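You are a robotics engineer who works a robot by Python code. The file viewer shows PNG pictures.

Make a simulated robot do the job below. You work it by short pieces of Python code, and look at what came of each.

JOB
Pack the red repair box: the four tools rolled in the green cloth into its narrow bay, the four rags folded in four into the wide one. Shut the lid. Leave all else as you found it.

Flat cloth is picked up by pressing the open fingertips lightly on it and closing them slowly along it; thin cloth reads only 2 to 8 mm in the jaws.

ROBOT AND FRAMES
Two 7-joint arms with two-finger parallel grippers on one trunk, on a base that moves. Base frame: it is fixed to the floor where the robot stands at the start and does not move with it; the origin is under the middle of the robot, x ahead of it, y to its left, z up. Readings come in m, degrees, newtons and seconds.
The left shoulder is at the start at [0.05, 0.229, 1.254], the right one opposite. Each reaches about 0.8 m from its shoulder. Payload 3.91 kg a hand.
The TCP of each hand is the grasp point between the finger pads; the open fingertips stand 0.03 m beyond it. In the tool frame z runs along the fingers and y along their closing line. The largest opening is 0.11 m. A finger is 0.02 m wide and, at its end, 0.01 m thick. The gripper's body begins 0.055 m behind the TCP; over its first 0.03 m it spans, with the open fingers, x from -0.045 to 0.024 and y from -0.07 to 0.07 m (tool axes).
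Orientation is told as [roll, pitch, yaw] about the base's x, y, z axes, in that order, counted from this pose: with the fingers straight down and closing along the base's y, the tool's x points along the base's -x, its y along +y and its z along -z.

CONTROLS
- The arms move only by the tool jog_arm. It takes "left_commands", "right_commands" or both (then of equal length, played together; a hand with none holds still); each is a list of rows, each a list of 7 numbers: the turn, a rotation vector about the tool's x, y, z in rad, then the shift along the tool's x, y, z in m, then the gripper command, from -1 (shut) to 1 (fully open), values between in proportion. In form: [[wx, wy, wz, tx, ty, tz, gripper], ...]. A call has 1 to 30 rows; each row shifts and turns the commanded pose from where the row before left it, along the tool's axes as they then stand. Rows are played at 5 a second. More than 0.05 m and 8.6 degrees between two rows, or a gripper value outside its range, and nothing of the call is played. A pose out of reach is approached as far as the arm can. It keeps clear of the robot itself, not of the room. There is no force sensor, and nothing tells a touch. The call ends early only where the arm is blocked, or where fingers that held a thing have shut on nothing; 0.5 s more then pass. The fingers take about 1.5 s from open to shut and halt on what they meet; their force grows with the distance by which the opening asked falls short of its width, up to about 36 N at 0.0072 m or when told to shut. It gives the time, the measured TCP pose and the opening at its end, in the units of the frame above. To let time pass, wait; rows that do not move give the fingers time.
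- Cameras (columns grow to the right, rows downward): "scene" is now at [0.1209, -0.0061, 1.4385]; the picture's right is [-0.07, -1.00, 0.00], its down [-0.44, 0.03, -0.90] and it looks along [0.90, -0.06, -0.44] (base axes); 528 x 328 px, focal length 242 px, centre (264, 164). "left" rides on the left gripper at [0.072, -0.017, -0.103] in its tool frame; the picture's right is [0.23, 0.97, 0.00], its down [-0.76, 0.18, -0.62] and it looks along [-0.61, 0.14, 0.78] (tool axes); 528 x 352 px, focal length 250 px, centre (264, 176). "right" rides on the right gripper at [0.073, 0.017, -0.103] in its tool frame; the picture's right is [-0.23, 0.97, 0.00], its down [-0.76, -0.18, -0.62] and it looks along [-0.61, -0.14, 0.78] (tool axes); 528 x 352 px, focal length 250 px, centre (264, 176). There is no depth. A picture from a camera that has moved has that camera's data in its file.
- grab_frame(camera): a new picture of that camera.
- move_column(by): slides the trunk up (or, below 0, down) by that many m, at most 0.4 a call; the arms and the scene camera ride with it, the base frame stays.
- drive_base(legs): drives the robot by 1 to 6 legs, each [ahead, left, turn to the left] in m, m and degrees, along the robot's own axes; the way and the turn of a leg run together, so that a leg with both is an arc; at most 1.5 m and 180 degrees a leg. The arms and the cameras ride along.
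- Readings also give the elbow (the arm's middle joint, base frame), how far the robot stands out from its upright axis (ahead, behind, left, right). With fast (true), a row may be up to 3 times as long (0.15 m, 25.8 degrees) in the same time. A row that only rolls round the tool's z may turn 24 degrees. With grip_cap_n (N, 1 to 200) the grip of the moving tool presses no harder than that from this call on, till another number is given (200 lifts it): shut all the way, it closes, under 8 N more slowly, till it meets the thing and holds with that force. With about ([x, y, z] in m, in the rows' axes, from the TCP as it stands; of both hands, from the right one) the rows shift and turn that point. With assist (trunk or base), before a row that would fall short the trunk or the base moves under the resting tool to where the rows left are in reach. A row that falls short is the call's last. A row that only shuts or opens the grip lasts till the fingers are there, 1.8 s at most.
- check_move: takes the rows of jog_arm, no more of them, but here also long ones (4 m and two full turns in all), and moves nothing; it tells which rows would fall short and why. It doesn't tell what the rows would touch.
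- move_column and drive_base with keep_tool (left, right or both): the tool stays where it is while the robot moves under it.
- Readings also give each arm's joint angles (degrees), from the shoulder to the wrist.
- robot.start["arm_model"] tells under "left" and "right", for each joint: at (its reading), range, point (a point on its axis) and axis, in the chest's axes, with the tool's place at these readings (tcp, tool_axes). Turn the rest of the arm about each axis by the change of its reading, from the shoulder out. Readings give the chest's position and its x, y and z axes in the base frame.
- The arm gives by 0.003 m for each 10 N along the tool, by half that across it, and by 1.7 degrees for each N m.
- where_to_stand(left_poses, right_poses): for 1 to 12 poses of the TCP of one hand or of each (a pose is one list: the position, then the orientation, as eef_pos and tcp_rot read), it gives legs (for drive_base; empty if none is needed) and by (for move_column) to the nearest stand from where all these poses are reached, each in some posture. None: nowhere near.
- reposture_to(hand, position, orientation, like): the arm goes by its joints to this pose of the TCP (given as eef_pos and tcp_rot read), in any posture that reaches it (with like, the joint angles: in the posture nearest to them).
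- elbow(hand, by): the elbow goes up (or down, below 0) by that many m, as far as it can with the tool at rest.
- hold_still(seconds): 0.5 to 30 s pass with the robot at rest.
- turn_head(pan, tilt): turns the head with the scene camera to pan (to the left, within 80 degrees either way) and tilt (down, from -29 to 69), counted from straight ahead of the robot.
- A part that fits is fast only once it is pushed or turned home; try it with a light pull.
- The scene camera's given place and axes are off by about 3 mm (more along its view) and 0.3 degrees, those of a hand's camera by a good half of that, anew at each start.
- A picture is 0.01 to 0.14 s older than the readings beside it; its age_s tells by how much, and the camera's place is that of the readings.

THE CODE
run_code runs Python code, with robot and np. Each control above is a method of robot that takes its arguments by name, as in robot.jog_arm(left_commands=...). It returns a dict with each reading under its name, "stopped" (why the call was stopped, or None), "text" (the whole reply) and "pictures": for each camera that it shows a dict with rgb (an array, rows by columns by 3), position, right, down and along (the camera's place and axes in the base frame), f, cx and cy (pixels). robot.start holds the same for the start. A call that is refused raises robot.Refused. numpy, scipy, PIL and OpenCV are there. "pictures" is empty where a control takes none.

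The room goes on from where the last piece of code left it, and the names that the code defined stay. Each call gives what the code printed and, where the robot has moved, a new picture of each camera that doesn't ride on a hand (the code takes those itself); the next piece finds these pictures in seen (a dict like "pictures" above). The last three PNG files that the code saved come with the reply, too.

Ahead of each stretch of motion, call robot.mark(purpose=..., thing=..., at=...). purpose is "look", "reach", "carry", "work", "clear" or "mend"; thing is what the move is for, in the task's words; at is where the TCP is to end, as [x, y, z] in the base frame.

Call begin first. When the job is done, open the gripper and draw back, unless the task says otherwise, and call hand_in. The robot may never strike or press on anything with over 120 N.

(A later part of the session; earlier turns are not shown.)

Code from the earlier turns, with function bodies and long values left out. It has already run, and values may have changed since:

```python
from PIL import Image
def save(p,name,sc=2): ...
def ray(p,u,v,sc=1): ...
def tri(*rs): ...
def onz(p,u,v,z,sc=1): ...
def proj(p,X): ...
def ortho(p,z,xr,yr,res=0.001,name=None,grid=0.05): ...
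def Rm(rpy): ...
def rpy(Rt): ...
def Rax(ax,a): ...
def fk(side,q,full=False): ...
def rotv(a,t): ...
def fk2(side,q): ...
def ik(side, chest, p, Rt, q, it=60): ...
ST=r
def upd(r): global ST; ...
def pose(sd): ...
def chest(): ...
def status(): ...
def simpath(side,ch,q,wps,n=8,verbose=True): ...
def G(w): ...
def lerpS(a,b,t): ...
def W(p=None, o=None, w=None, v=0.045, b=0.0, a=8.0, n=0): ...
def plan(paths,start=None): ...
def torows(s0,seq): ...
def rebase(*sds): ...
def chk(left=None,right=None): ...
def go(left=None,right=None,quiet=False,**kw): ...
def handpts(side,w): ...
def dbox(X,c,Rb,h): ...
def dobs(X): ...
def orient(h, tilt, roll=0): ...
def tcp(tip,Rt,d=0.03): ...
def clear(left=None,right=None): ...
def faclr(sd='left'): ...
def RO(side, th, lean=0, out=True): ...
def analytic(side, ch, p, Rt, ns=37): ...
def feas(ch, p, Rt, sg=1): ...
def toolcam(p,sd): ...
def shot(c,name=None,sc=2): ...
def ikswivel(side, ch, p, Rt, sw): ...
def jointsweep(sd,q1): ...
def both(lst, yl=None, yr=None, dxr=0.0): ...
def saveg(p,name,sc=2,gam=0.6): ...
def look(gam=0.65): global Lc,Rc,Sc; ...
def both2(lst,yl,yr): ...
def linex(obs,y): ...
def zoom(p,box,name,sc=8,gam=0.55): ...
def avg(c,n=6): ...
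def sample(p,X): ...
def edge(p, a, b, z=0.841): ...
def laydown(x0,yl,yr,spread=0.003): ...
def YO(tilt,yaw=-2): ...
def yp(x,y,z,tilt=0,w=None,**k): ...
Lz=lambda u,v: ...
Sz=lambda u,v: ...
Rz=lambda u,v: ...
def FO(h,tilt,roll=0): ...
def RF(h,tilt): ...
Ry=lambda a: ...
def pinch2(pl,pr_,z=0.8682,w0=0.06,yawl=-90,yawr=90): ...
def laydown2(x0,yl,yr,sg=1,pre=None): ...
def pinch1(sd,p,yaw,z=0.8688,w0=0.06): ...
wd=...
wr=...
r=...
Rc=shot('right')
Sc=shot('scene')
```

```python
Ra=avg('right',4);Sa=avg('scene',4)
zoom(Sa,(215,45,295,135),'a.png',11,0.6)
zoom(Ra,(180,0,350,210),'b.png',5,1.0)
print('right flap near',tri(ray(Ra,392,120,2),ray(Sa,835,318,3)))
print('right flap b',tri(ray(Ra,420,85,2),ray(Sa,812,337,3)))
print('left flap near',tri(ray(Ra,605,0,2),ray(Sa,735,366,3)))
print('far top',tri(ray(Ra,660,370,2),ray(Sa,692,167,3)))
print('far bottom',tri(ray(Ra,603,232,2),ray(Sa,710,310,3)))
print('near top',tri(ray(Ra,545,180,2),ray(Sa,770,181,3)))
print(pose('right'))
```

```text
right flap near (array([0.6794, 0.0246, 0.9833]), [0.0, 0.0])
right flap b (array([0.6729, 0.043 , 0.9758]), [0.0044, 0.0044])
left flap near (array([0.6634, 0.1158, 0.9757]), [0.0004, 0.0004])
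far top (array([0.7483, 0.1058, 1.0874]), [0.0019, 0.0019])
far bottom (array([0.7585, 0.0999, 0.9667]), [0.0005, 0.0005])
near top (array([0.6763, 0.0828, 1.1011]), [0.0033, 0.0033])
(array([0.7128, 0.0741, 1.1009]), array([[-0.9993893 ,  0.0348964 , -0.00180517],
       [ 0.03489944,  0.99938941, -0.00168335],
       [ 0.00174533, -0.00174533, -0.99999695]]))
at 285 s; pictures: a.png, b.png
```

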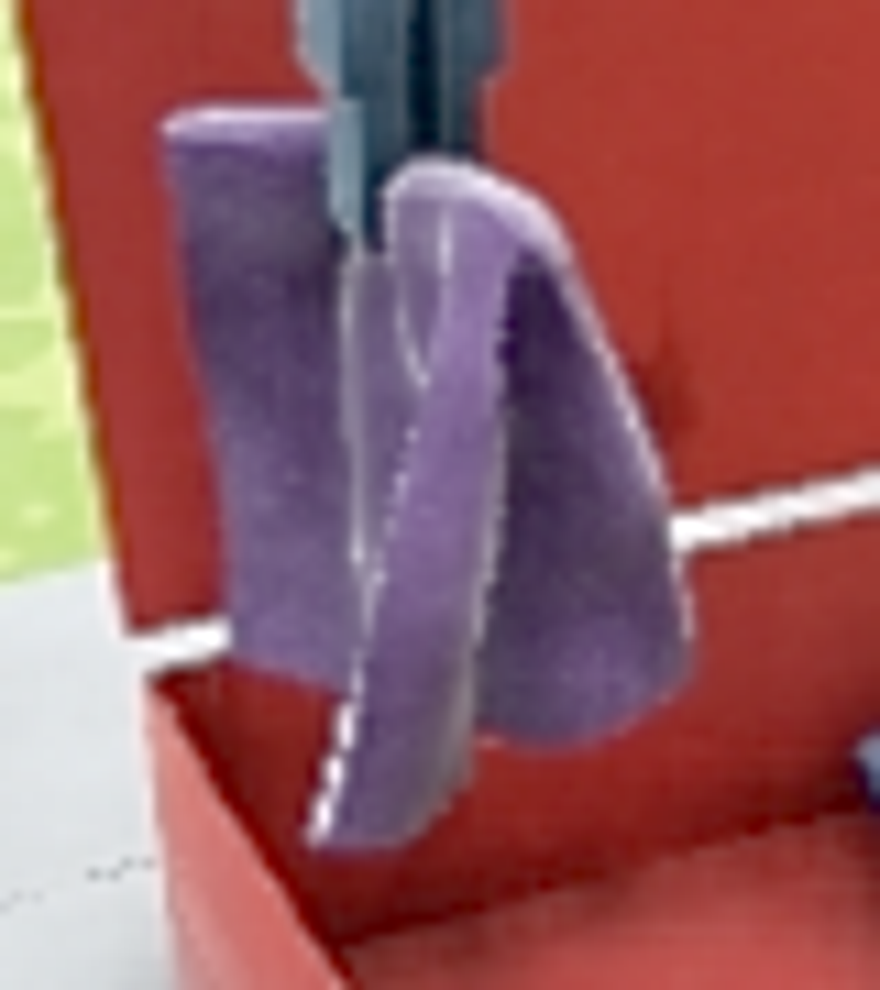

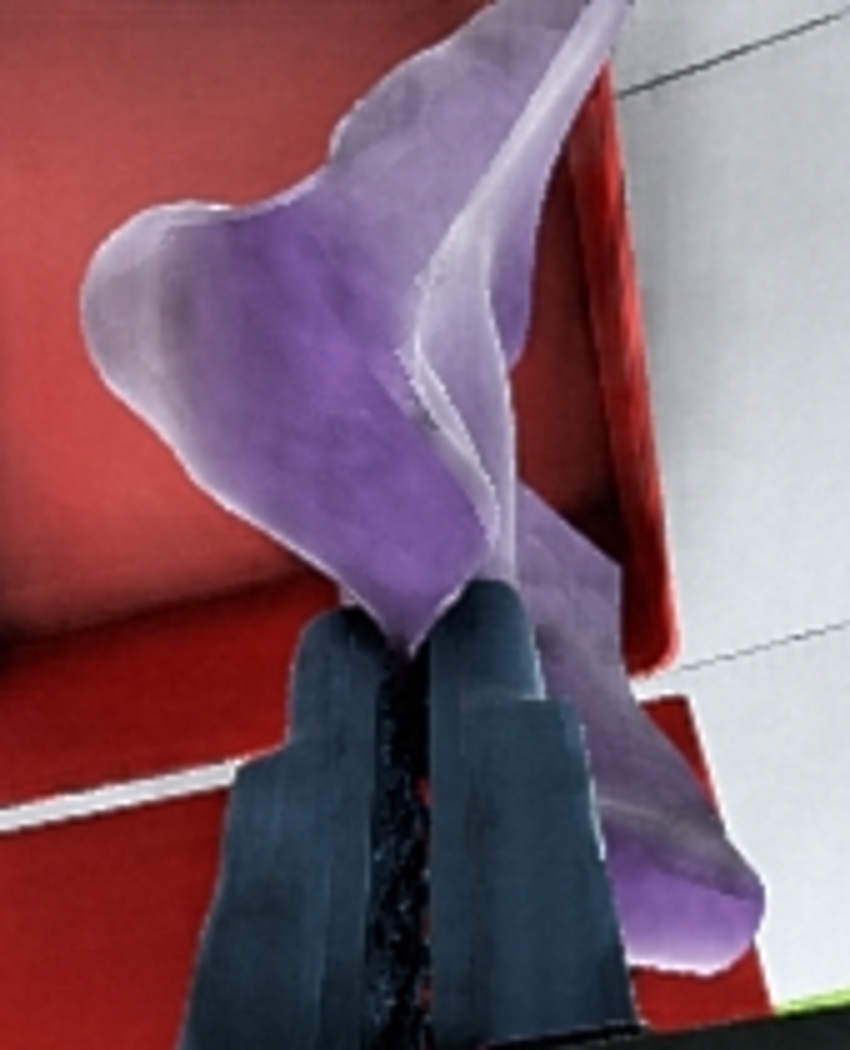

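```python
wd=[yp(0.718,0.064,1.01,0,None,v=0.025,b=0.012),yp(0.718,0.090,0.965,0,None,v=0.02,b=0.012),yp(0.718,0.090,0.930,0,None,v=0.015,b=0.006),yp(0.717,0.005,0.920,-12,None,v=0.02,b=0.015),yp(0.716,-0.045,0.866,-28,None,v=0.02)]
r=chk(None,wd+[yp(0.716,-0.07,0.895,-20,0.03)])
if 'every row' in r['text']:
    robot.mark(purpose='carry',thing='purple rag',at=[0.716,-0.059,0.892])
    go(None,wd)
Rc=shot('right');Sc=shot('scene');saveg(Rc,'b.png',2,0.7);zoom(Sc,(210,60,400,200),'c.png',7,0.7)
```

```text
rows 17 | every row is in reach
right rows 16 [ 0.7156 -0.0589  0.8931] [27.7, -0.2, -1.9] err mm [0.1 0.2 0.6] deg 0.4 w 0.0034 q [87.8, 45.8, -103.2, 48.7, 127.1, -77.5, -2.6] elb [0.4179, -0.1361, 1.121] cz 1.1343 t 288.8
at 289 s; pictures: scene, b.png, c.png
```

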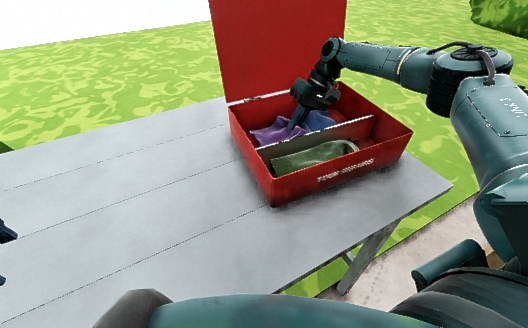

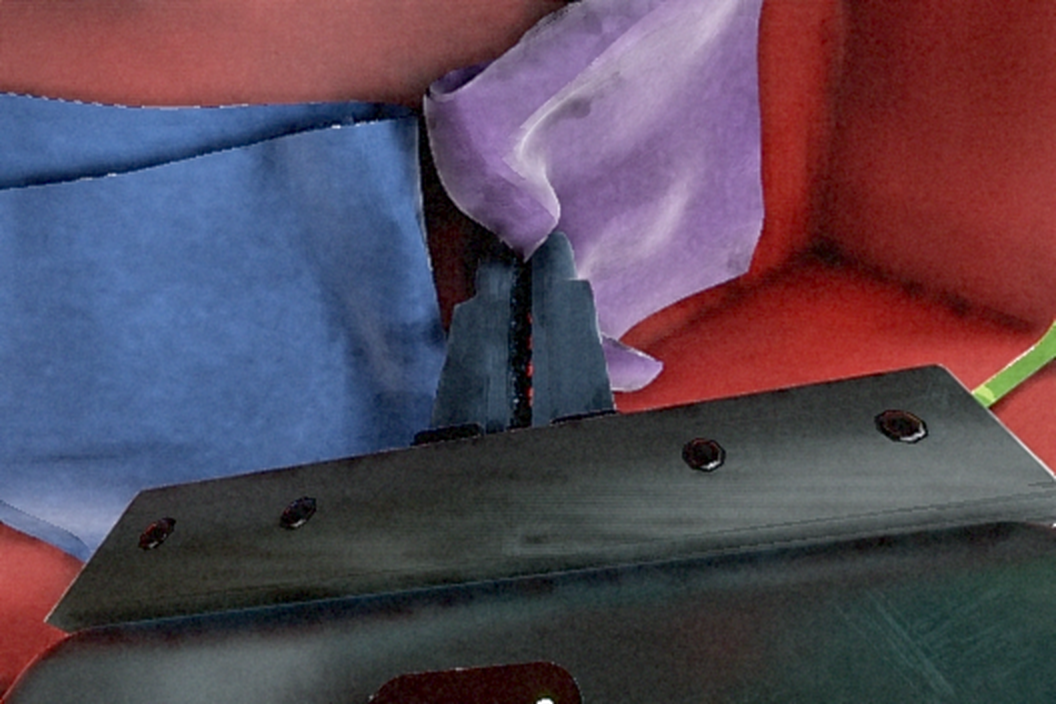

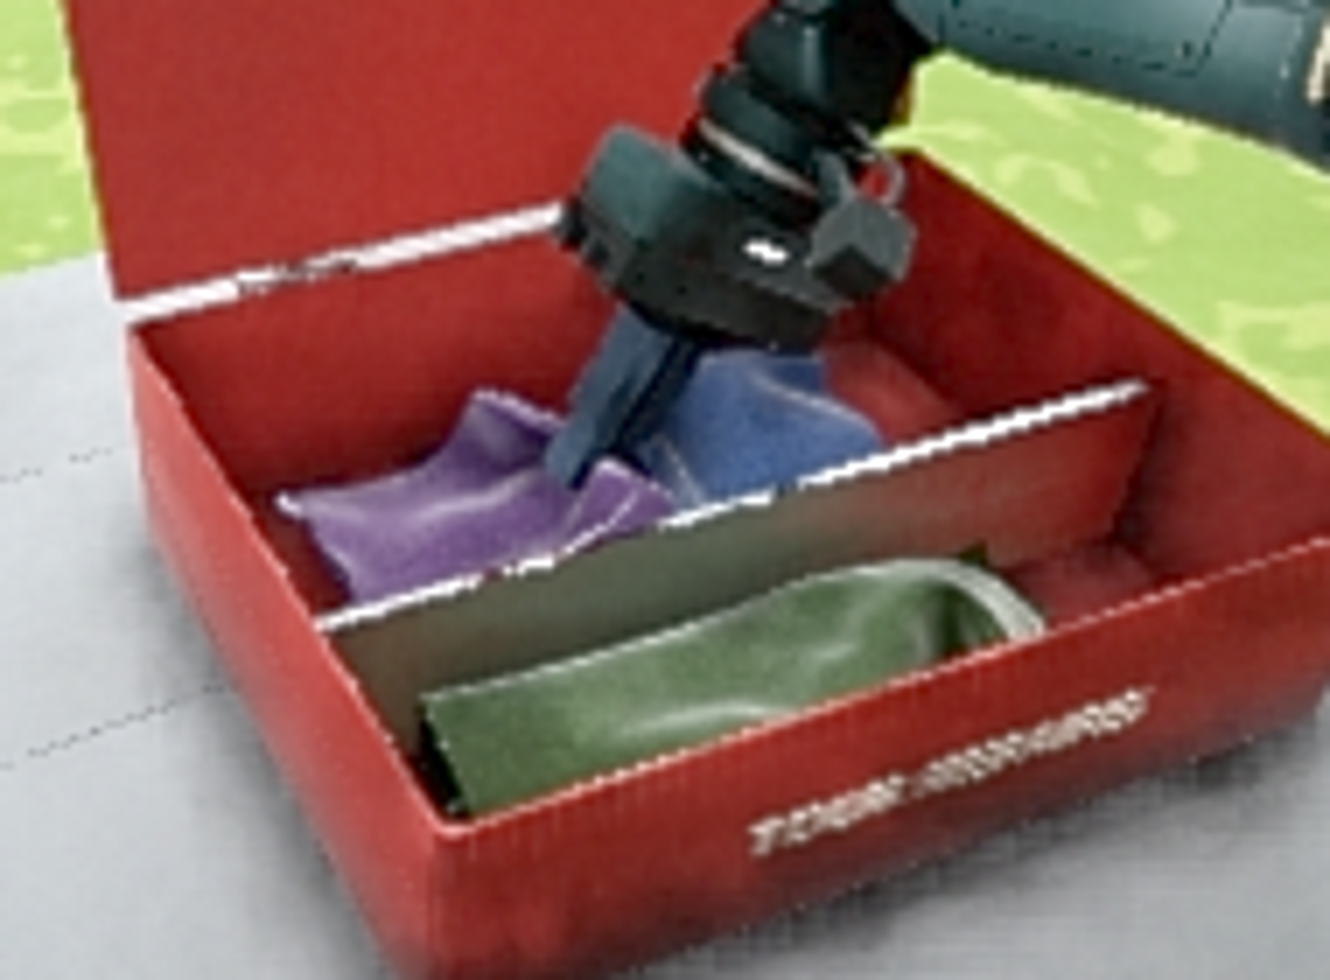

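```python
wd=[yp(0.716,-0.052,0.864,-42,None,v=0.02,a=6),yp(0.716,-0.055,0.869,-42,0.02,n=2),yp(0.716,-0.088,0.897,-36,0.026,v=0.02,b=0.015),yp(0.705,-0.06,0.96,-12,0.04,b=0.03),yp(0.69,0.02,0.99,0,0.06)]
r=chk(None,wd)
if 'every row' in r['text']:
    robot.mark(purpose='clear',thing='purple rag',at=[0.69,0.02,1.02])
    go(None,wd)
Rc=avg('right',3);Sc=shot('scene');saveg(Rc,'b.png',2,0.7);zoom(Sc,(210,60,400,200),'c.png',7,0.7)
ortho(Rc,0.85,(0.60,0.84),(-0.24,0.14),0.0004,'a.png',0.02)
```

```text
rows 12 | every row is in reach
right rows 12 [0.6897 0.0208 1.0205] [-0.2, -0.1, -1.9] err mm [-0.3  0.8  0.5] deg 0.2 w 0.0598 q [112.1, 40.3, -112.6, 75.1, 107.9, -87.0, 32.4] elb [0.421, -0.114, 1.2201] cz 1.1339 t 291.7
at 292 s; pictures: scene, b.png, c.png, a.png
```

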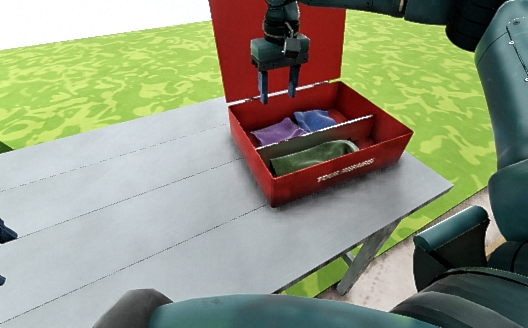

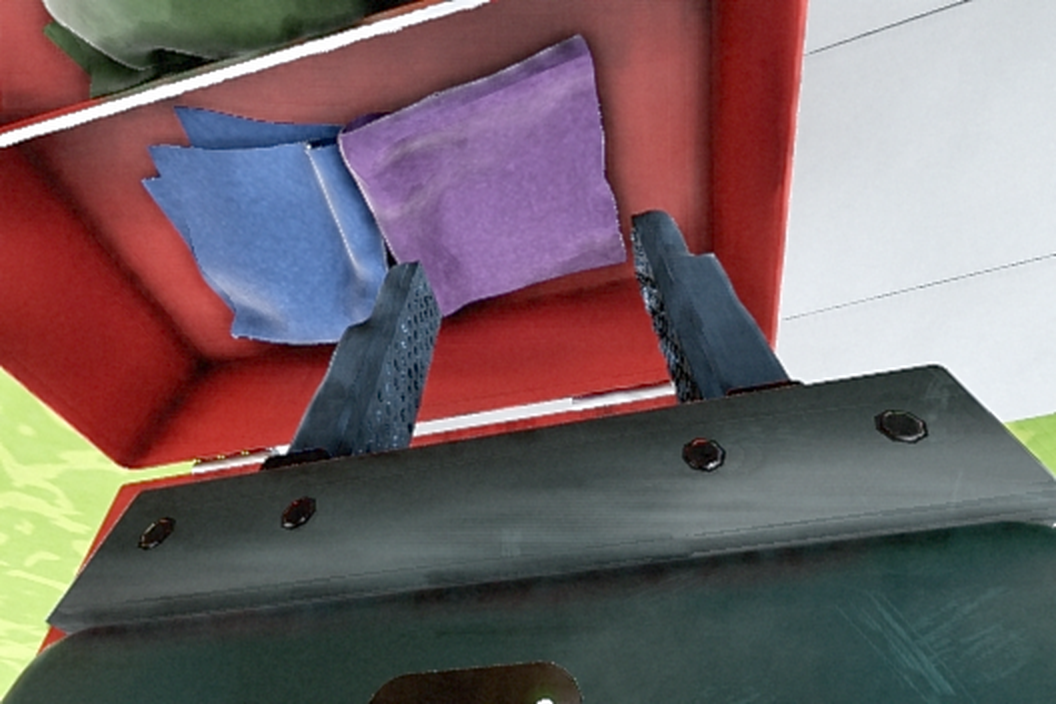

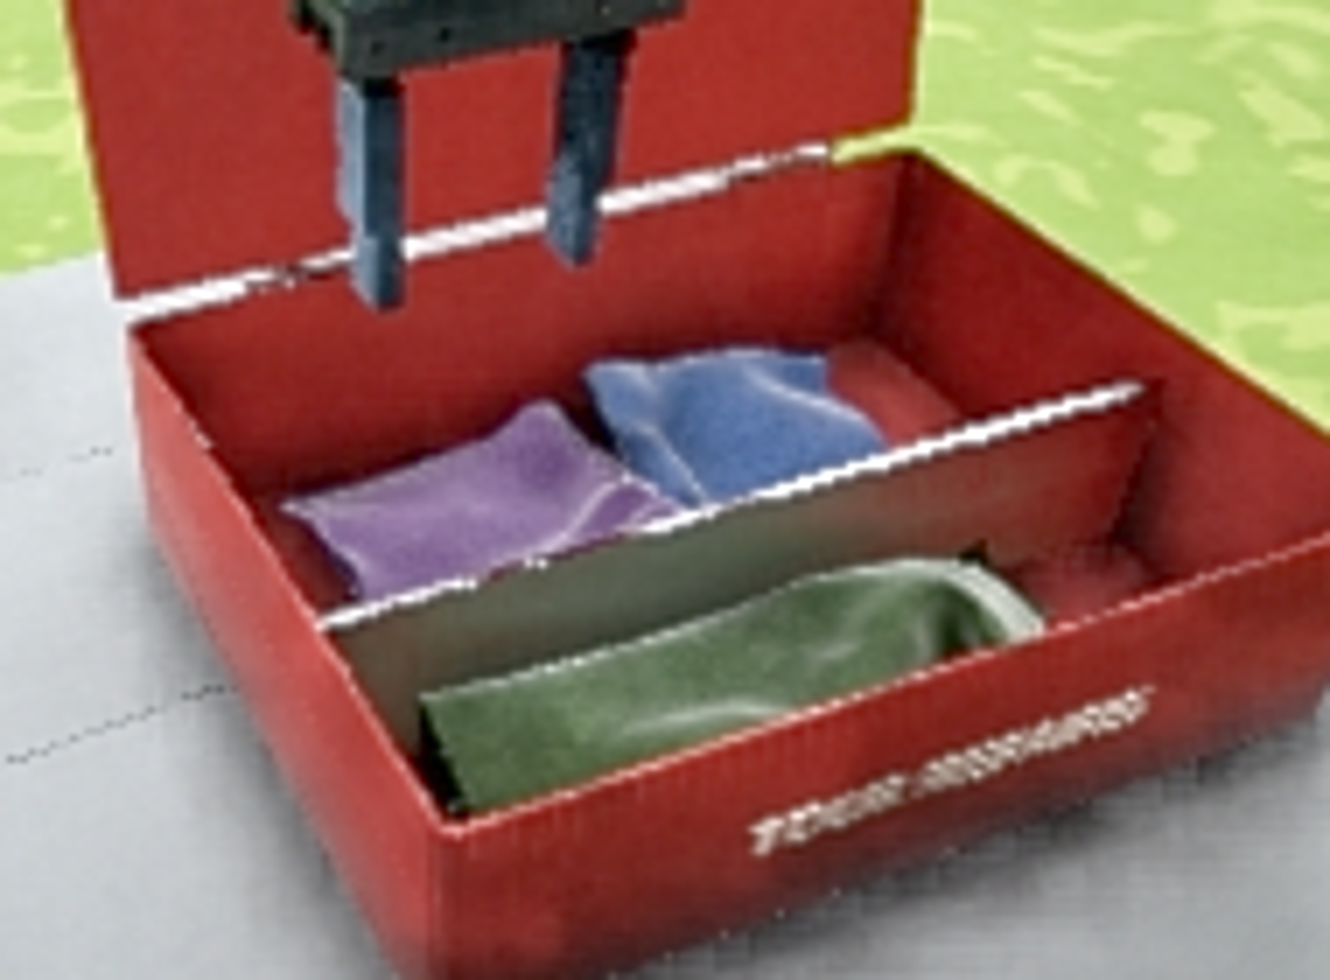

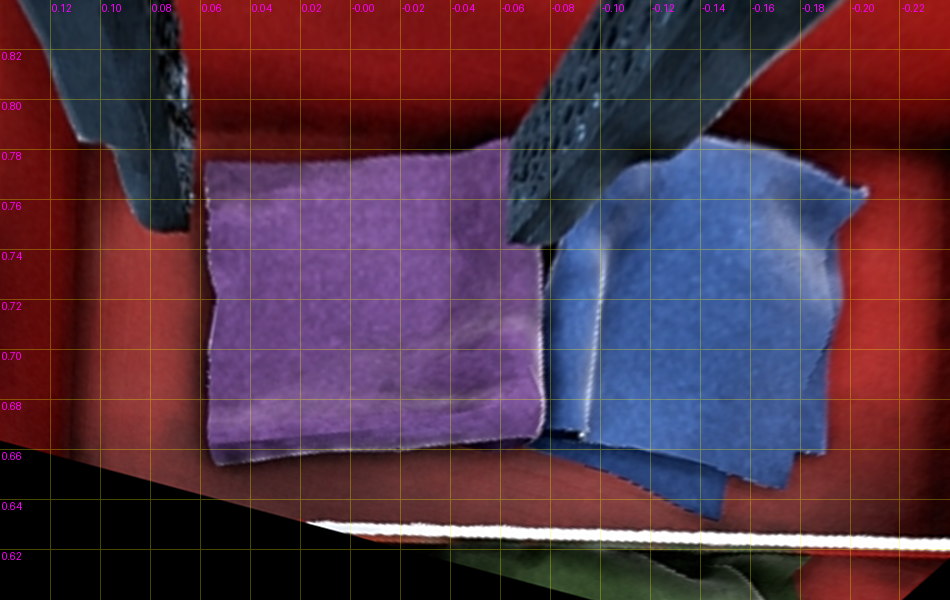

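```python
r=robot.turn_head(pan=55,tilt=40);upd(r)
S1=avg('scene',3);saveg(S1,'c.png',3,0.7)
print({k:v for k,v in ST.items() if 'stand' in k or 'out' in k})
print(ST['text'][-600:])
```

```text
{'stands out': [0.6, 0.3, 0.55, 0.48]}
 -90.2]
left_grip_width: 0.0605
left_joint angles: [125.8, 56.0, -125.4, 120.7, 104.5, -76.4, -32.8]
left_elbow: [0.354, 0.779, 1.234]
right_eef_pos: [0.69, 0.0203, 1.0203]
right_tcp_rot: [0.1, -0.1, -1.9]
right_grip_width: 0.0598
right_joint angles: [112.0, 40.4, -112.5, 74.9, 108.1, -86.9, 32.1]
right_elbow: [0.421, -0.114, 1.2201]
trunk travel left (down, up): [-0.354, 0.149]
robot x, y, heading: [0.1414, 0.3047, -0.4]
stands out: [0.6, 0.3, 0.55, 0.48]
chest position: [0.1415, 0.304, 1.1339]
chest axes: [[1.0, -0.0083, 0.0], [0.0083, 1.0, 0.0], [0.0, 0.0, 1.0]]
head pan, tilt: [55.1, 39.9]
at 294 s; pictures: scene, c.png
```

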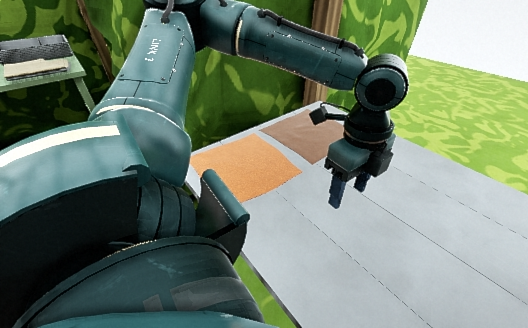

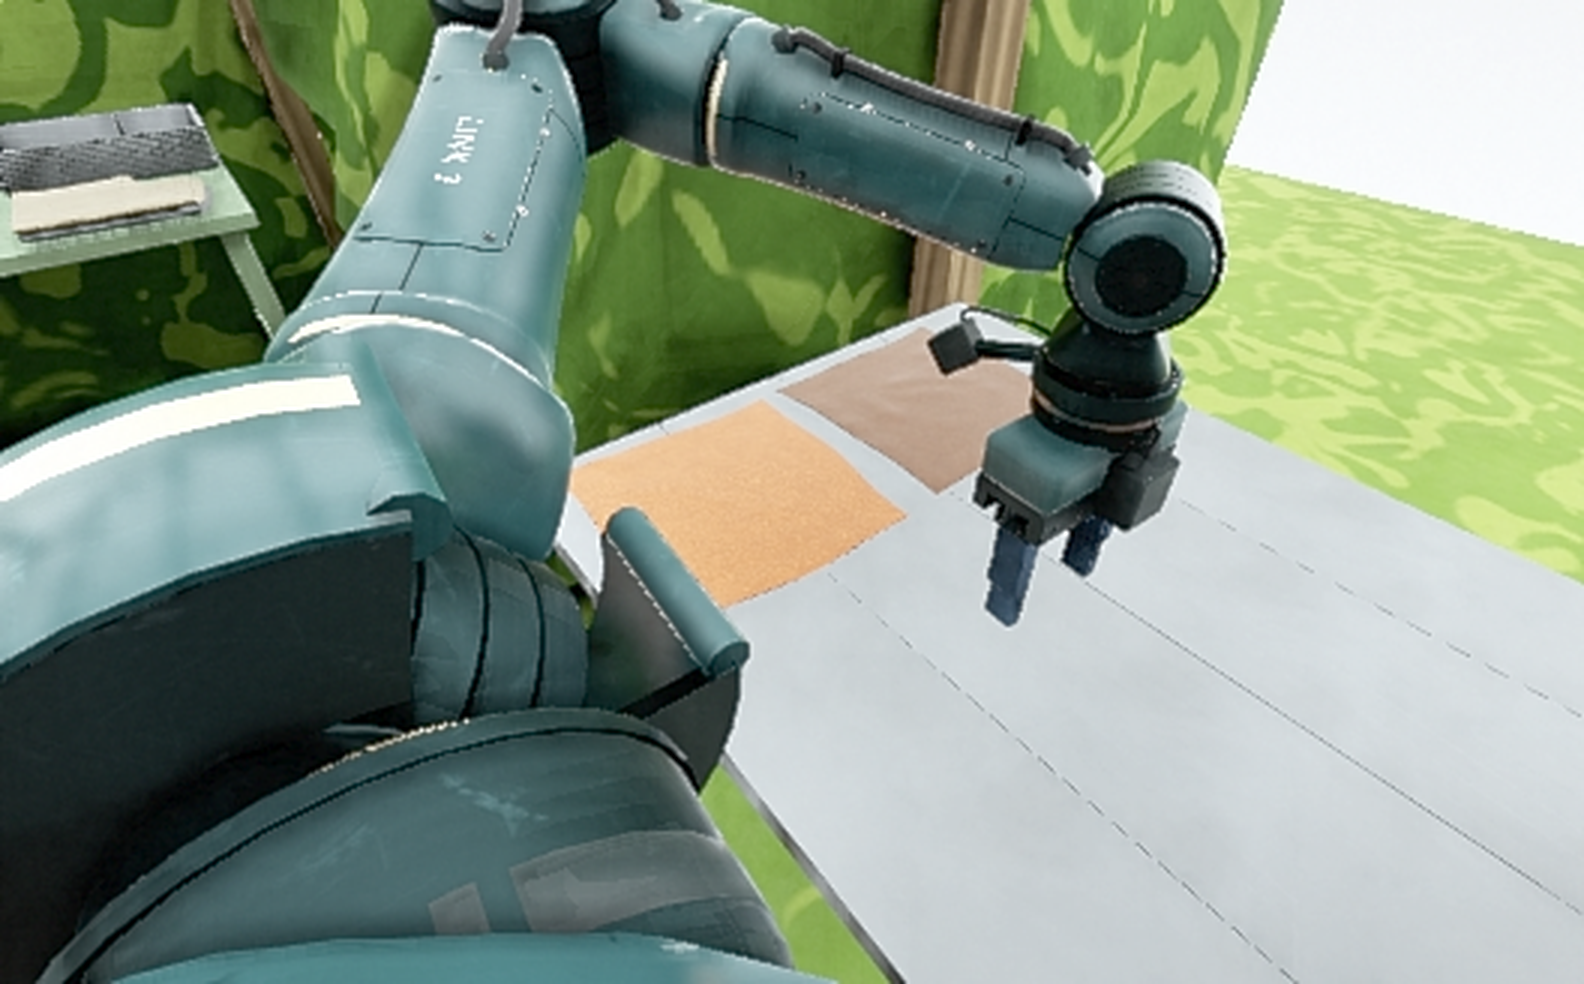

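```python
def fakecam(pos,pan,tilt):
    R_=Rax('z',pan)@Rax('y',tilt)
    return dict(position=np.array(pos),along=R_[:,0],right=-R_[:,1],down=-R_[:,2],f=242,cx=264,cy=164)
Sold=fakecam([0.2554,0.4692,1.2931],5.4,42)
print('check corner',onz(Sold,392,343,0.84,3),onz(S1,962,303,0.84,3))
def bearing(p,u,v):
    o,d=ray(p,u,v,3);return o[:2],d[:2]/np.linalg.norm(d[:2])
def x2(a,b):
    t=np.linalg.solve(np.c_[a[1],-b[1]],b[0]-a[0]);return a[0]+a[1]*t[0]
print('post',x2(bearing(Sold,290,200),bearing(S1,978,40)))
for z in (0.6,0.75,0.9): print('side table',z,onz(S1,258,222,z,3),onz(S1,0,270,z,3))
print('hedge foot',onz(S1,600,440,0,3),onz(S1,700,400,0,3))
print('table edge',onz(S1,735,775,0.84,3),onz(S1,595,590,0.84,3),onz(S1,890,965,0.84,3))
print('orange',onz(S1,762,401,0.842,3),onz(S1,906,516,0.842,3),'brown',onz(S1,778,391,0.842,3),onz(S1,938,492,0.842,3),onz(S1,924,327,0.842,3))
for by in (0.66,0.70):
  ch=[0.128,by,1.134,0]
  print(by)
  simpath('right',ch,np.array([109,19,-113,94,108,-73,-22.]),[([0.482,0.77,0.868],RO('right',0)),([0.56,0.785,0.868],RO('right',0)),(tcp([0.67,0.785,0.85],RO('right',28)),RO('right',28)),(tcp([0.58,0.33,0.85],RO('right',28)),RO('right',28))])
  simpath('left',ch,np.array([110,32,-115,100,104,-73,-27.]),[([0.482,0.94,0.868],RO('left',0)),([0.66,0.87,0.868],RO('left',0)),(tcp([0.58,0.50,0.85],RO('left',28)),RO('left',28)),([0.47,0.50,0.98],RO('left',0))])
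```

```text
check corner [0.9777 1.0218 0.84  ] [0.9761 1.0174 0.84  ]
post [1.12336471 1.19035275]
side table 0.6 [0.1873 2.8038 0.6   ] [-0.3461  2.7945  0.6   ]
side table 0.75 [0.1944 2.2805 0.75  ] [-0.2242  2.2731  0.75  ]
side table 0.9 [0.2015 1.7571 0.9   ] [-0.1022  1.7518  0.9   ]
hedge foot [0.7843 2.1718 0.    ] [1.1442 2.1899 0.    ]
table edge [0.3344 0.5988 0.84  ] [0.3261 0.8082 0.84  ] [0.3449 0.4548 0.84  ]
orange [0.6011 0.9671 0.842 ] [0.6018 0.7241 0.842 ] brown [0.6283 0.9741 0.842 ] [0.651  0.7321 0.842 ] [0.8786 0.9925 0.842 ]
0.66
[0.482 0.77  0.868] [ 0.  0. 90.] err 0.0000 [ 101.   -9. -114.   89.  102.  -65.    3.] elb [0.48 0.5  1.18]
[0.56  0.785 0.868] [ 0.  0. 90.] err 0.0003 [  96.  -12. -114.   69.  106.  -69.  -13.] elb [0.48 0.51 1.16]
[0.684 0.785 0.876] [28.  0. 90.] err 0.0731 [ 82. -20. -90.  19. 102. -95. -49.] elb [0.46 0.56 1.09]
[0.594 0.33  0.876] [28.  0. 90.] err 0.0411 [  81.   45.  -92.   70.   99. -106.  -65.] elb [0.41 0.22 1.1 ]
[0.482 0.94  0.868] [  0.   0. -90.] err 0.0000 [ 111.   65. -130.  125.   85.  -68.  -32.] elb [0.32 1.16 1.17]
[0.66  0.87  0.868] [  0.   0. -90.] err 0.0000 [ 100.   34. -120.   81.  102.  -67.  -47.] elb [0.44 1.05 1.17]
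[0.594 0.5   0.876] [-28.   0. -90.] err 0.0403 [ 83. -20. -98.  32. 113. -93. -36.] elb [0.46 0.76 1.08]
[0.47 0.5  0.98] [  0.   0. -90.] err 0.0261 [ 96. -13. -89.  82.  96. -90.   5.] elb [0.47 0.8  1.17]
0.7
[0.482 0.77  0.868] [ 0.  0. 90.] err 0.0000 [ 102.   -2. -116.   97.  100.  -63.    4.] elb [0.48 0.5  1.19]
[0.56  0.785 0.868] [ 0.  0. 90.] err 0.0003 [  98.   -5. -115.   78.  104.  -67.  -12.] elb [0.48 0.52 1.17]
[0.684 0.785 0.876] [28.  0. 90.] err 0.0556 [ 82. -20. -90.  14. 101. -99. -54.] elb [0.46 0.6  1.09]
[0.594 0.33  0.876] [28.  0. 90.] err 0.0295 [  82.   48.  -93.   66.   98. -106.  -71.] elb [0.4  0.25 1.1 ]
[0.482 0.94  0.868] [  0.   0. -90.] err 0.0000 [ 109.   57. -128.  126.   85.  -66.  -24.] elb [0.35 1.18 1.18]
[0.66  0.87  0.868] [  0.   0. -90.] err 0.0000 [  99.   29. -118.   80.  102.  -68.  -43.] elb [0.46 1.06 1.17]
[0.594 0.5   0.876] [-28.   0. -90.] err 0.0656 [ 82. -20. -94.  35. 109. -90. -32.] elb [0.46 0.8  1.07]
[0.47 0.5  0.98] [  0.   0. -90.] err 0.0535 [ 97. -20. -90.  72.  97. -89.   2.] elb [0.46 0.8  1.17]
at 294 s; pictures: none, as the robot has not moved
```

```python
robot.mark(purpose='reach',thing='orange rag',at=[0.48,0.94,0.87])
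r=robot.drive_base(legs=[[-0.03,0.455,0]]);upd(r);rebase();print(r['stopped'])
r=robot.turn_head(pan=10,tilt=48);upd(r);rebase()
status()
Sa=avg('scene',3);La=avg('left',3)
saveg(Sa,'c.png',3,0.8)
ortho(Sa,0.842,(0.30,0.95),(0.65,1.06),0.0006,'a.png')
ortho(La,0.842,(0.30,0.95),(0.65,1.06),0.0006,'b.png')
```

```text
stopped in leg 1: the robot was blocked (the scanner: something stands in the base's way); the commanded pose is now the measured one
left [0.5042, 0.9811, 0.9795] [0.1, -0.2, -90.2] w 0.0605 q [125.8, 56.0, -125.4, 120.7, 104.5, -76.4, -32.8] elb [0.3301, 1.2179, 1.234]
right [0.665, 0.4594, 1.0204] [0.1, -0.1, -1.9] w 0.0598 q [112.0, 40.4, -112.5, 74.9, 108.1, -86.9, 32.1] elb [0.3959, 0.3251, 1.2199]
base [0.122, 0.7424, -0.6] chest [0.1172, 0.7432, 1.1341] t 303.5 stopped None
at 304 s; pictures: scene, c.png, a.png, b.png
```

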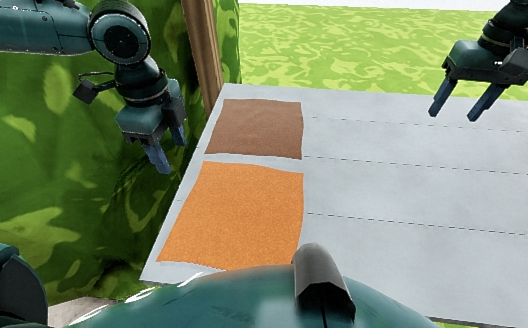

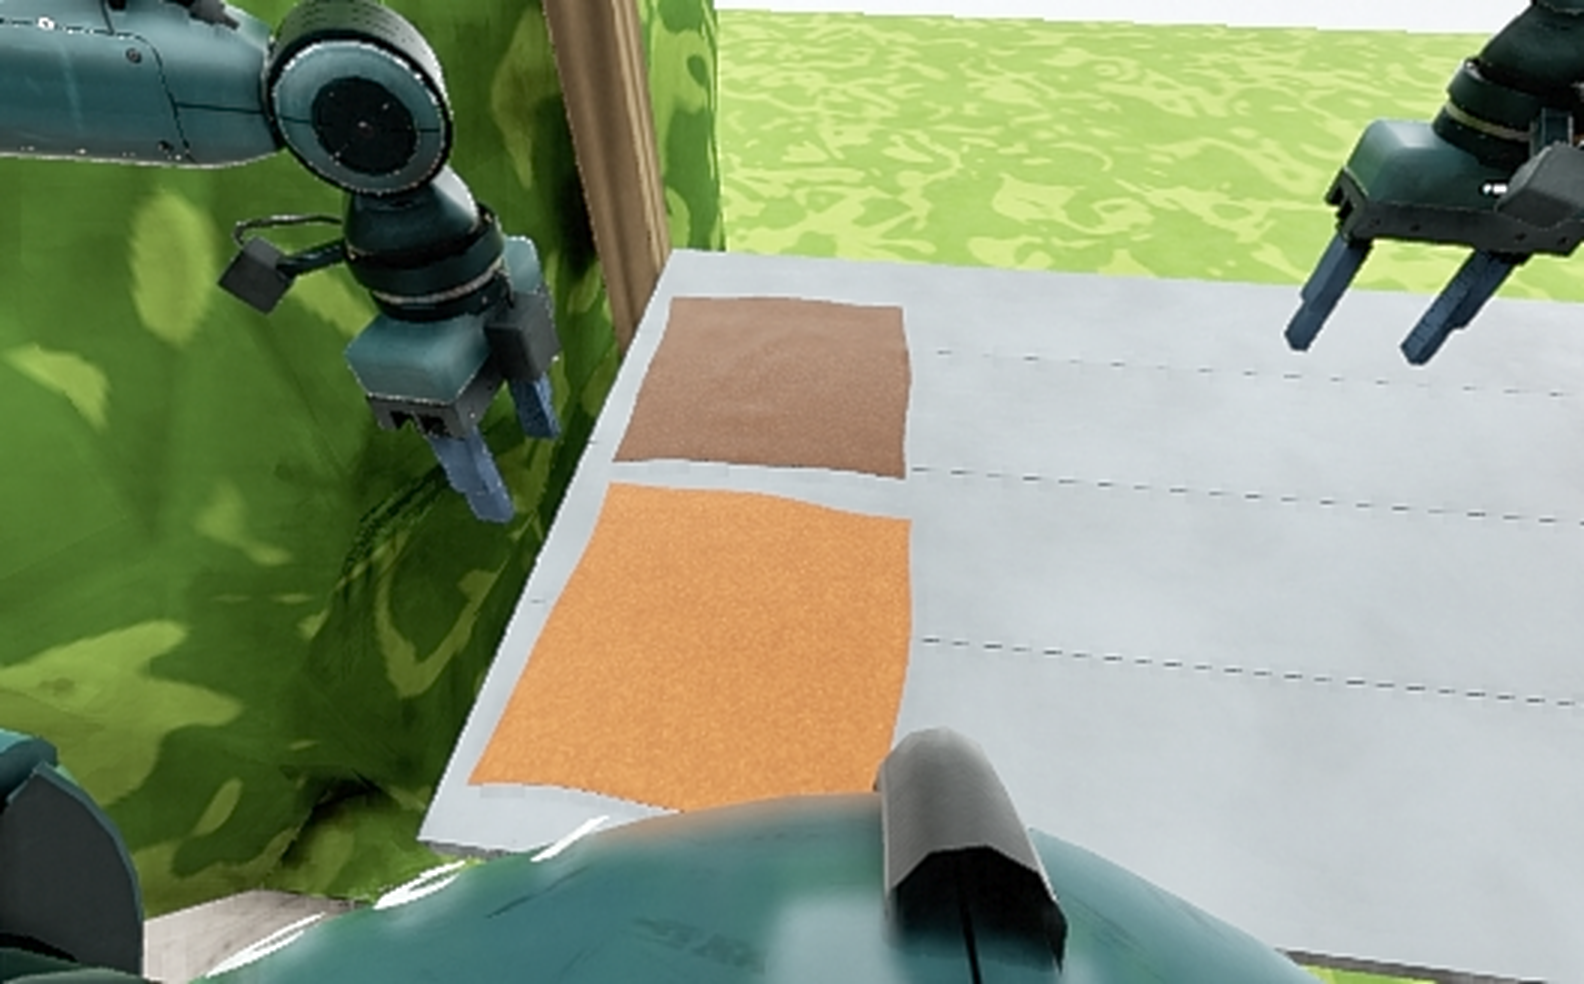

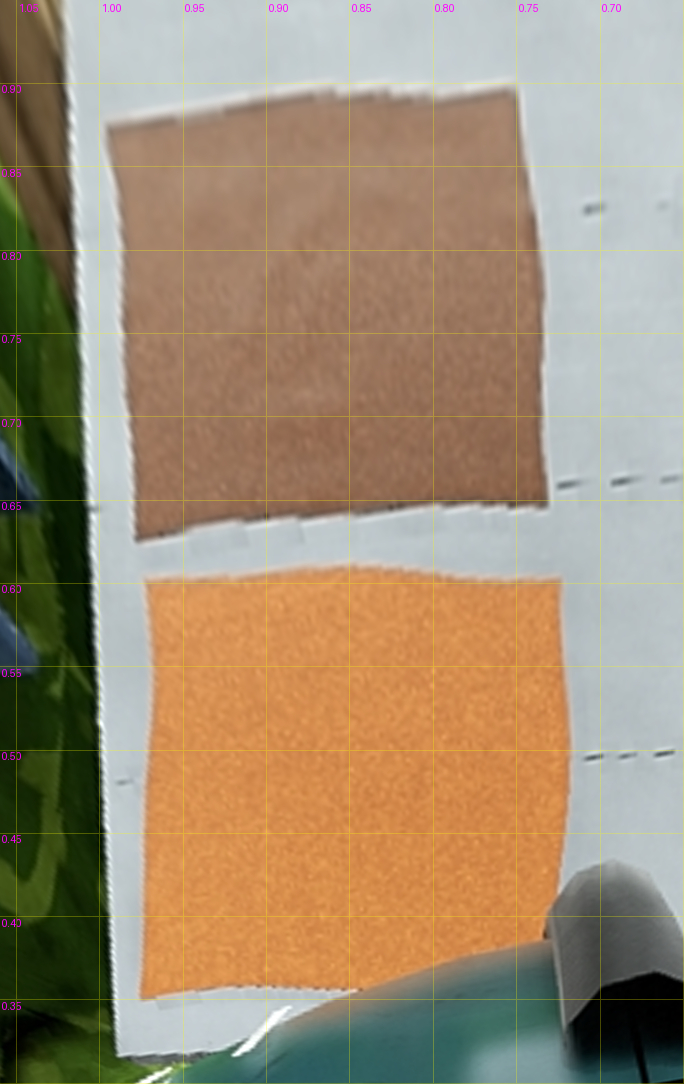

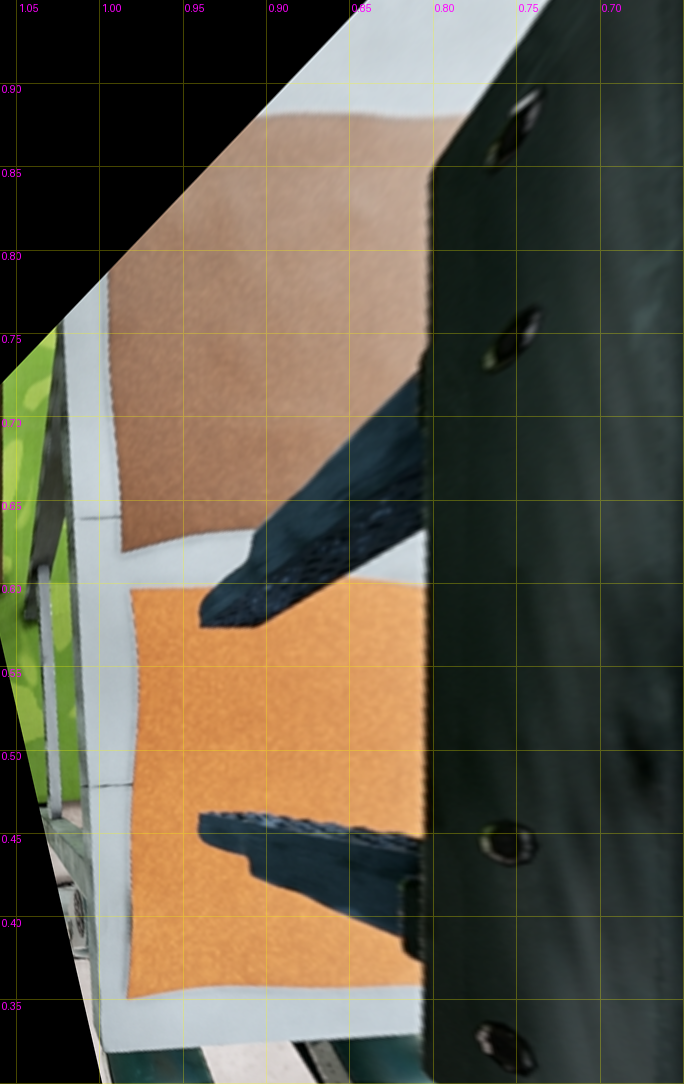

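```python
wl=[W([0.48,0.945,0.94],RO('left',0),0.06,a=12)]
wr=[W([0.48,0.755,0.94],RO('right',0),0.06)]
r=chk(wl,wr)
if 'every row' in r['text']:
    robot.mark(purpose='reach',thing='orange rag',at=[0.477,0.94,0.868])
    go(wl,wr,fast=True)
La=avg('left',3);Ra=avg('right',3)
ortho(La,0.842,(0.32,0.66),(0.68,1.02),0.0004,'a.png')
ortho(Ra,0.842,(0.32,0.66),(0.68,1.02),0.0004,'b.png')
```

```text
rows 8 | every row is in reach
left rows 8 [0.4796 0.9452 0.94  ] [0.2, -0.2, -90.2] err mm [-0.4  0.2  0. ] deg 0.3 w 0.0605 q [118.2, 52.2, -123.2, 126.4, 98.0, -71.8, -21.8] elb [0.3559, 1.2049, 1.22] cz 1.1335 t 305.6
right rows 8 [0.4794 0.7555 0.9392] [0.1, -0.1, 90.0] err mm [-0.6  0.5 -0.8] deg 0.1 w 0.0598 q [103.6, 12.3, -104.3, 106.6, 100.0, -75.4, 0.8] elb [0.4638, 0.464, 1.201] cz 1.1335 t 305.6
at 306 s; pictures: scene, a.png, b.png
```

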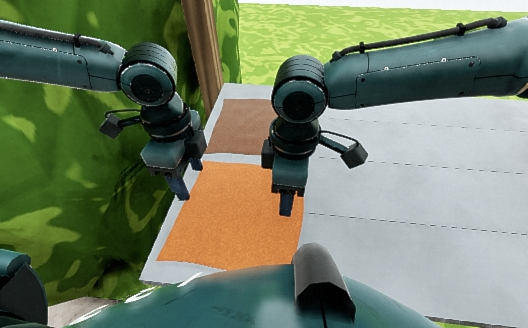

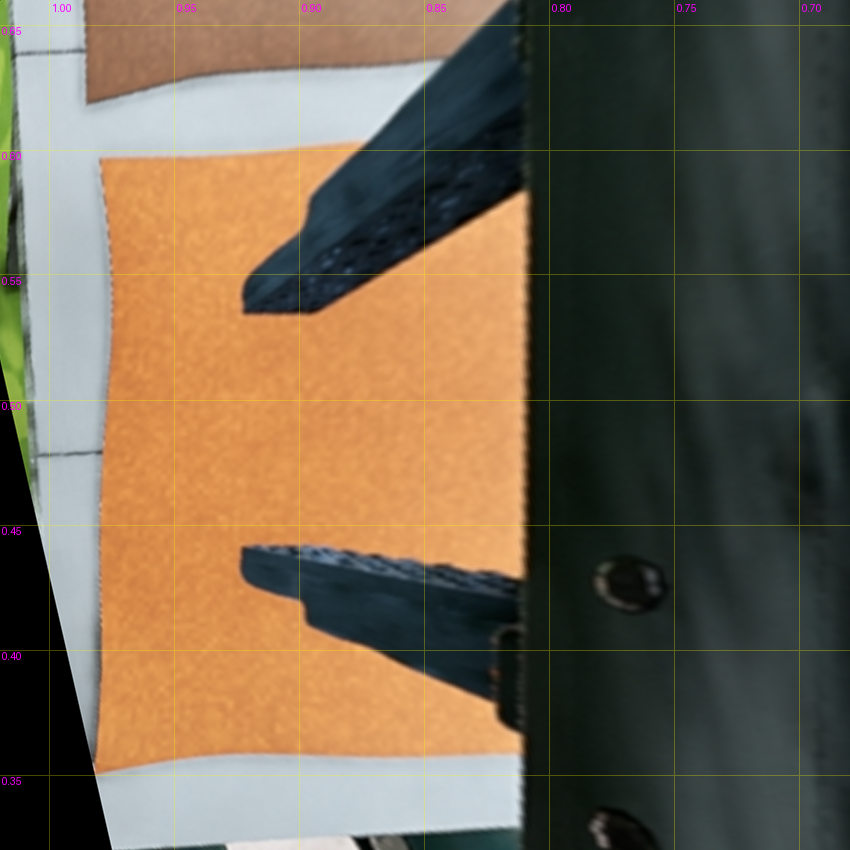

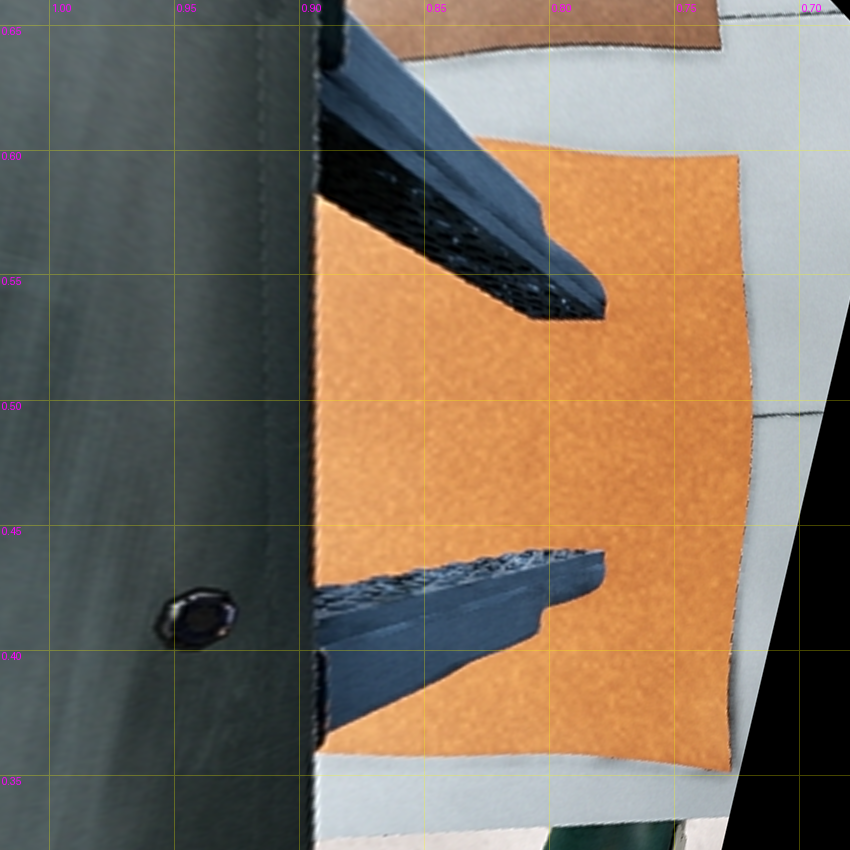

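```python
robot.mark(purpose='reach',thing='orange rag',at=[0.471,0.936,0.868])
pinch2((0.471,0.936),(0.471,0.762),z=0.868)
print(ST['left_grip_width'],ST['right_grip_width'])
L1=shot('left');R1=shot('right')
ortho(L1,0.842,(0.32,0.66),(0.68,1.02),0.0004,'a.png')
ortho(R1,0.842,(0.32,0.66),(0.68,1.02),0.0004,'b.png')
if min(ST['left_grip_width'],ST['right_grip_width'])>0.0015:
    wl,wr=both([(0.471,0.90,0,None,dict(v=0.02,b=0.02)),(0.465,0.952,0,None,dict(v=0.025))],0.937,0.761)
    robot.mark(purpose='work',thing='orange rag',at=[0.465,0.937,0.982])
    go(wl,wr)
L2=shot('left');R2=shot('right')
im=np.concatenate([L2['rgb'],R2['rgb']],1);Image.fromarray(im).resize((1584,528),Image.BICUBIC).save('c.png')
```

```text
left rows 4 [0.4708 0.9361 0.8698] [0.1, 0.2, -90.1] err mm [-0.2  0.1  1.8] deg 0.2 w 0.0605 q [106.0, 49.6, -124.1, 126.1, 85.4, -66.6, -15.2] elb [0.38, 1.195, 1.181] cz 1.133 t 306.9
right rows 4 [0.4714 0.7618 0.8699] [0.1, 0.0, 90.1] err mm [ 0.4 -0.2  1.9] deg 0.1 w 0.0598 q [97.3, 9.1, -110.7, 105.4, 92.1, -69.3, 4.0] elb [0.4719, 0.48, 1.1651] cz 1.133 t 306.9
press err 0.0018000000000000238 0.0019000000000000128
left rows 9 [0.471  0.9356 0.8699] [0.1, -0.2, -90.3] err mm [ 0.  -0.4  1.9] deg 0.4 w 0.0022 q [105.8, 49.8, -123.8, 126.0, 85.5, -66.4, -15.7] elb [0.3789, 1.1961, 1.1799] cz 1.1327 t 312.4
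right rows 9 [0.4712 0.7638 0.8713] [-0.1, -0.1, 90.2] err mm [0.2 1.8 3.3] deg 0.2 w 0.0022 q [97.3, 8.9, -110.5, 105.3, 92.1, -69.4, 4.0] elb [0.4721, 0.482, 1.165] cz 1.1327 t 312.4
0.0022 0.0022
left rows 6 [0.4643 0.9362 0.9823] [0.1, -0.3, -90.1] err mm [-0.7 -0.8  0.3] deg 0.3 w 0.0022 q [119.0, 53.9, -114.4, 128.8, 102.9, -79.1, -19.5] elb [0.3481, 1.21, 1.2229] cz 1.1345 t 314.0
right rows 6 [0.4648 0.762  0.9822] [0.1, -0.1, 90.2] err mm [-0.2  1.   0.2] deg 0.2 w 0.0022 q [107.1, 12.2, -99.6, 108.0, 104.4, -79.4, 2.4] elb [0.4591, 0.4649, 1.2218] cz 1.1345 t 314.0
at 314 s; pictures: scene, a.png, b.png, c.png
```

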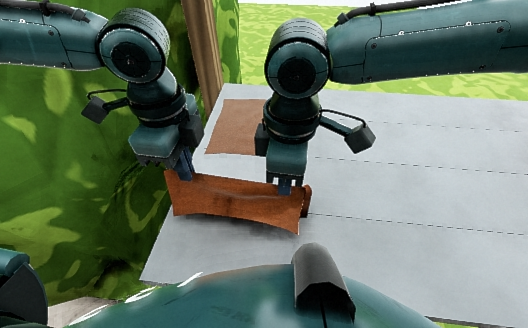

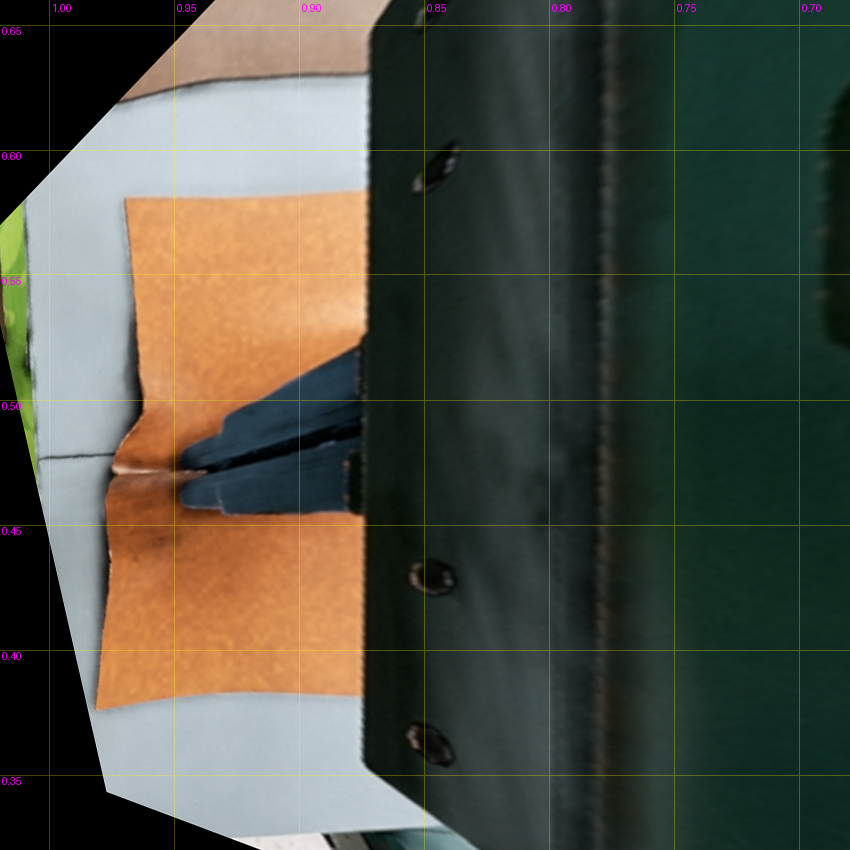

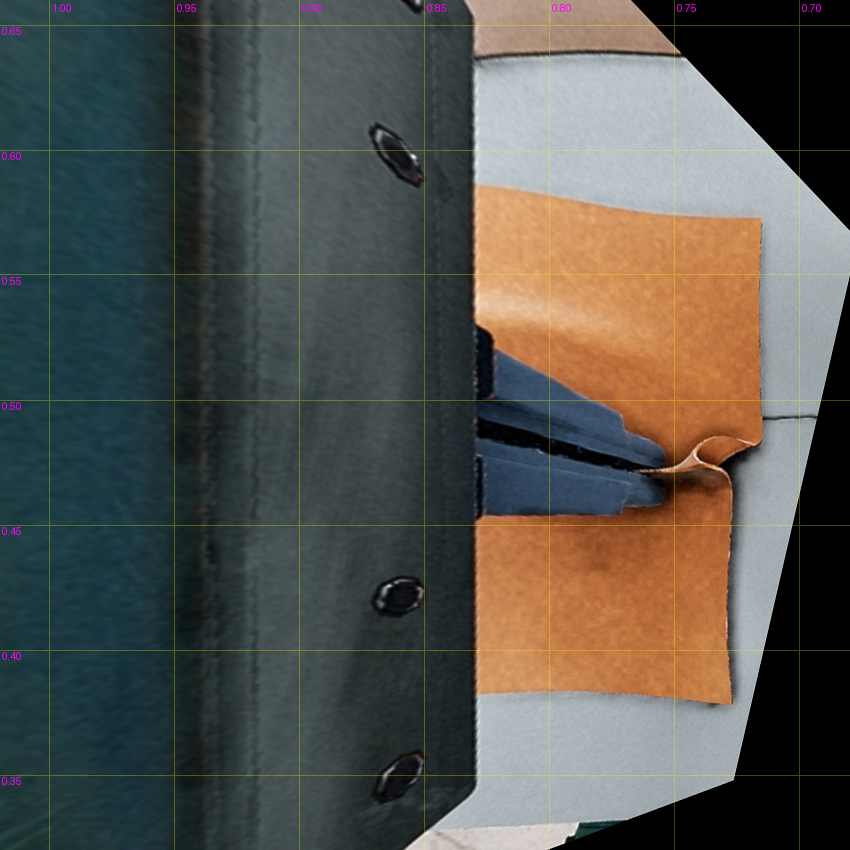

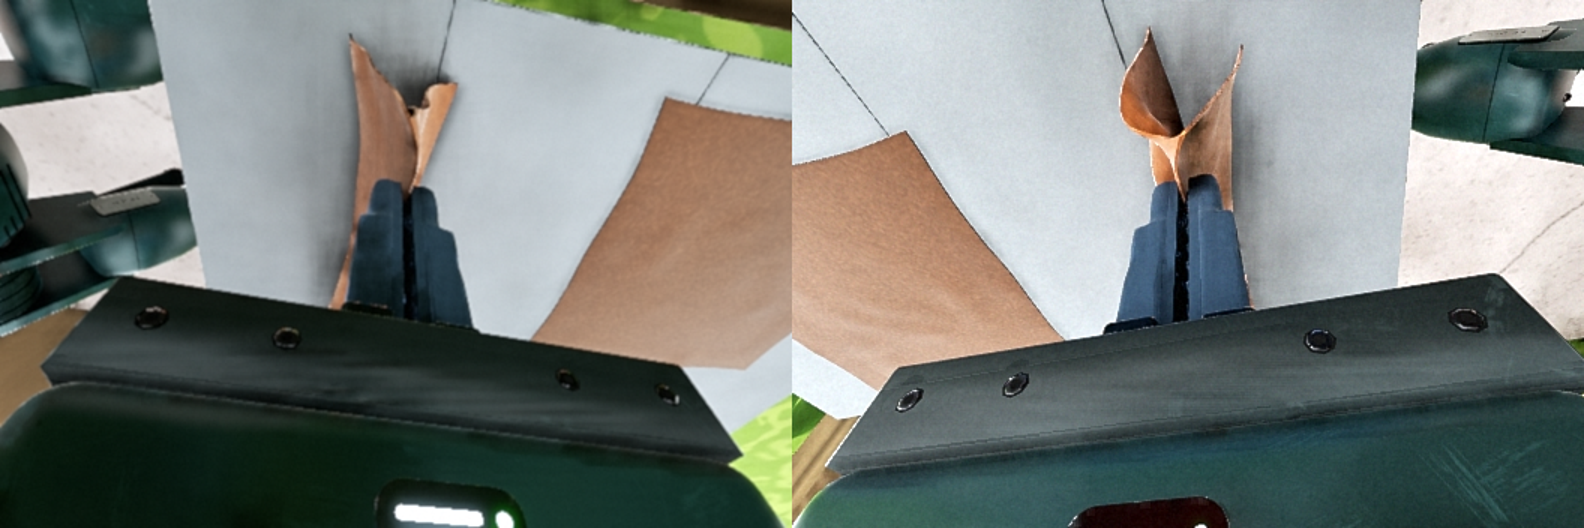

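```python
La=avg('left',4);Ra=avg('right',4)
zoom(La,(210,10,330,140),'a.png',7,0.8);zoom(Ra,(200,5,320,135),'b.png',7,0.8)
Sa=avg('scene',4);zoom(Sa,(150,150,330,250),'c.png',7,0.7)
```

```text
at 316 s; pictures: a.png, b.png, c.png
```

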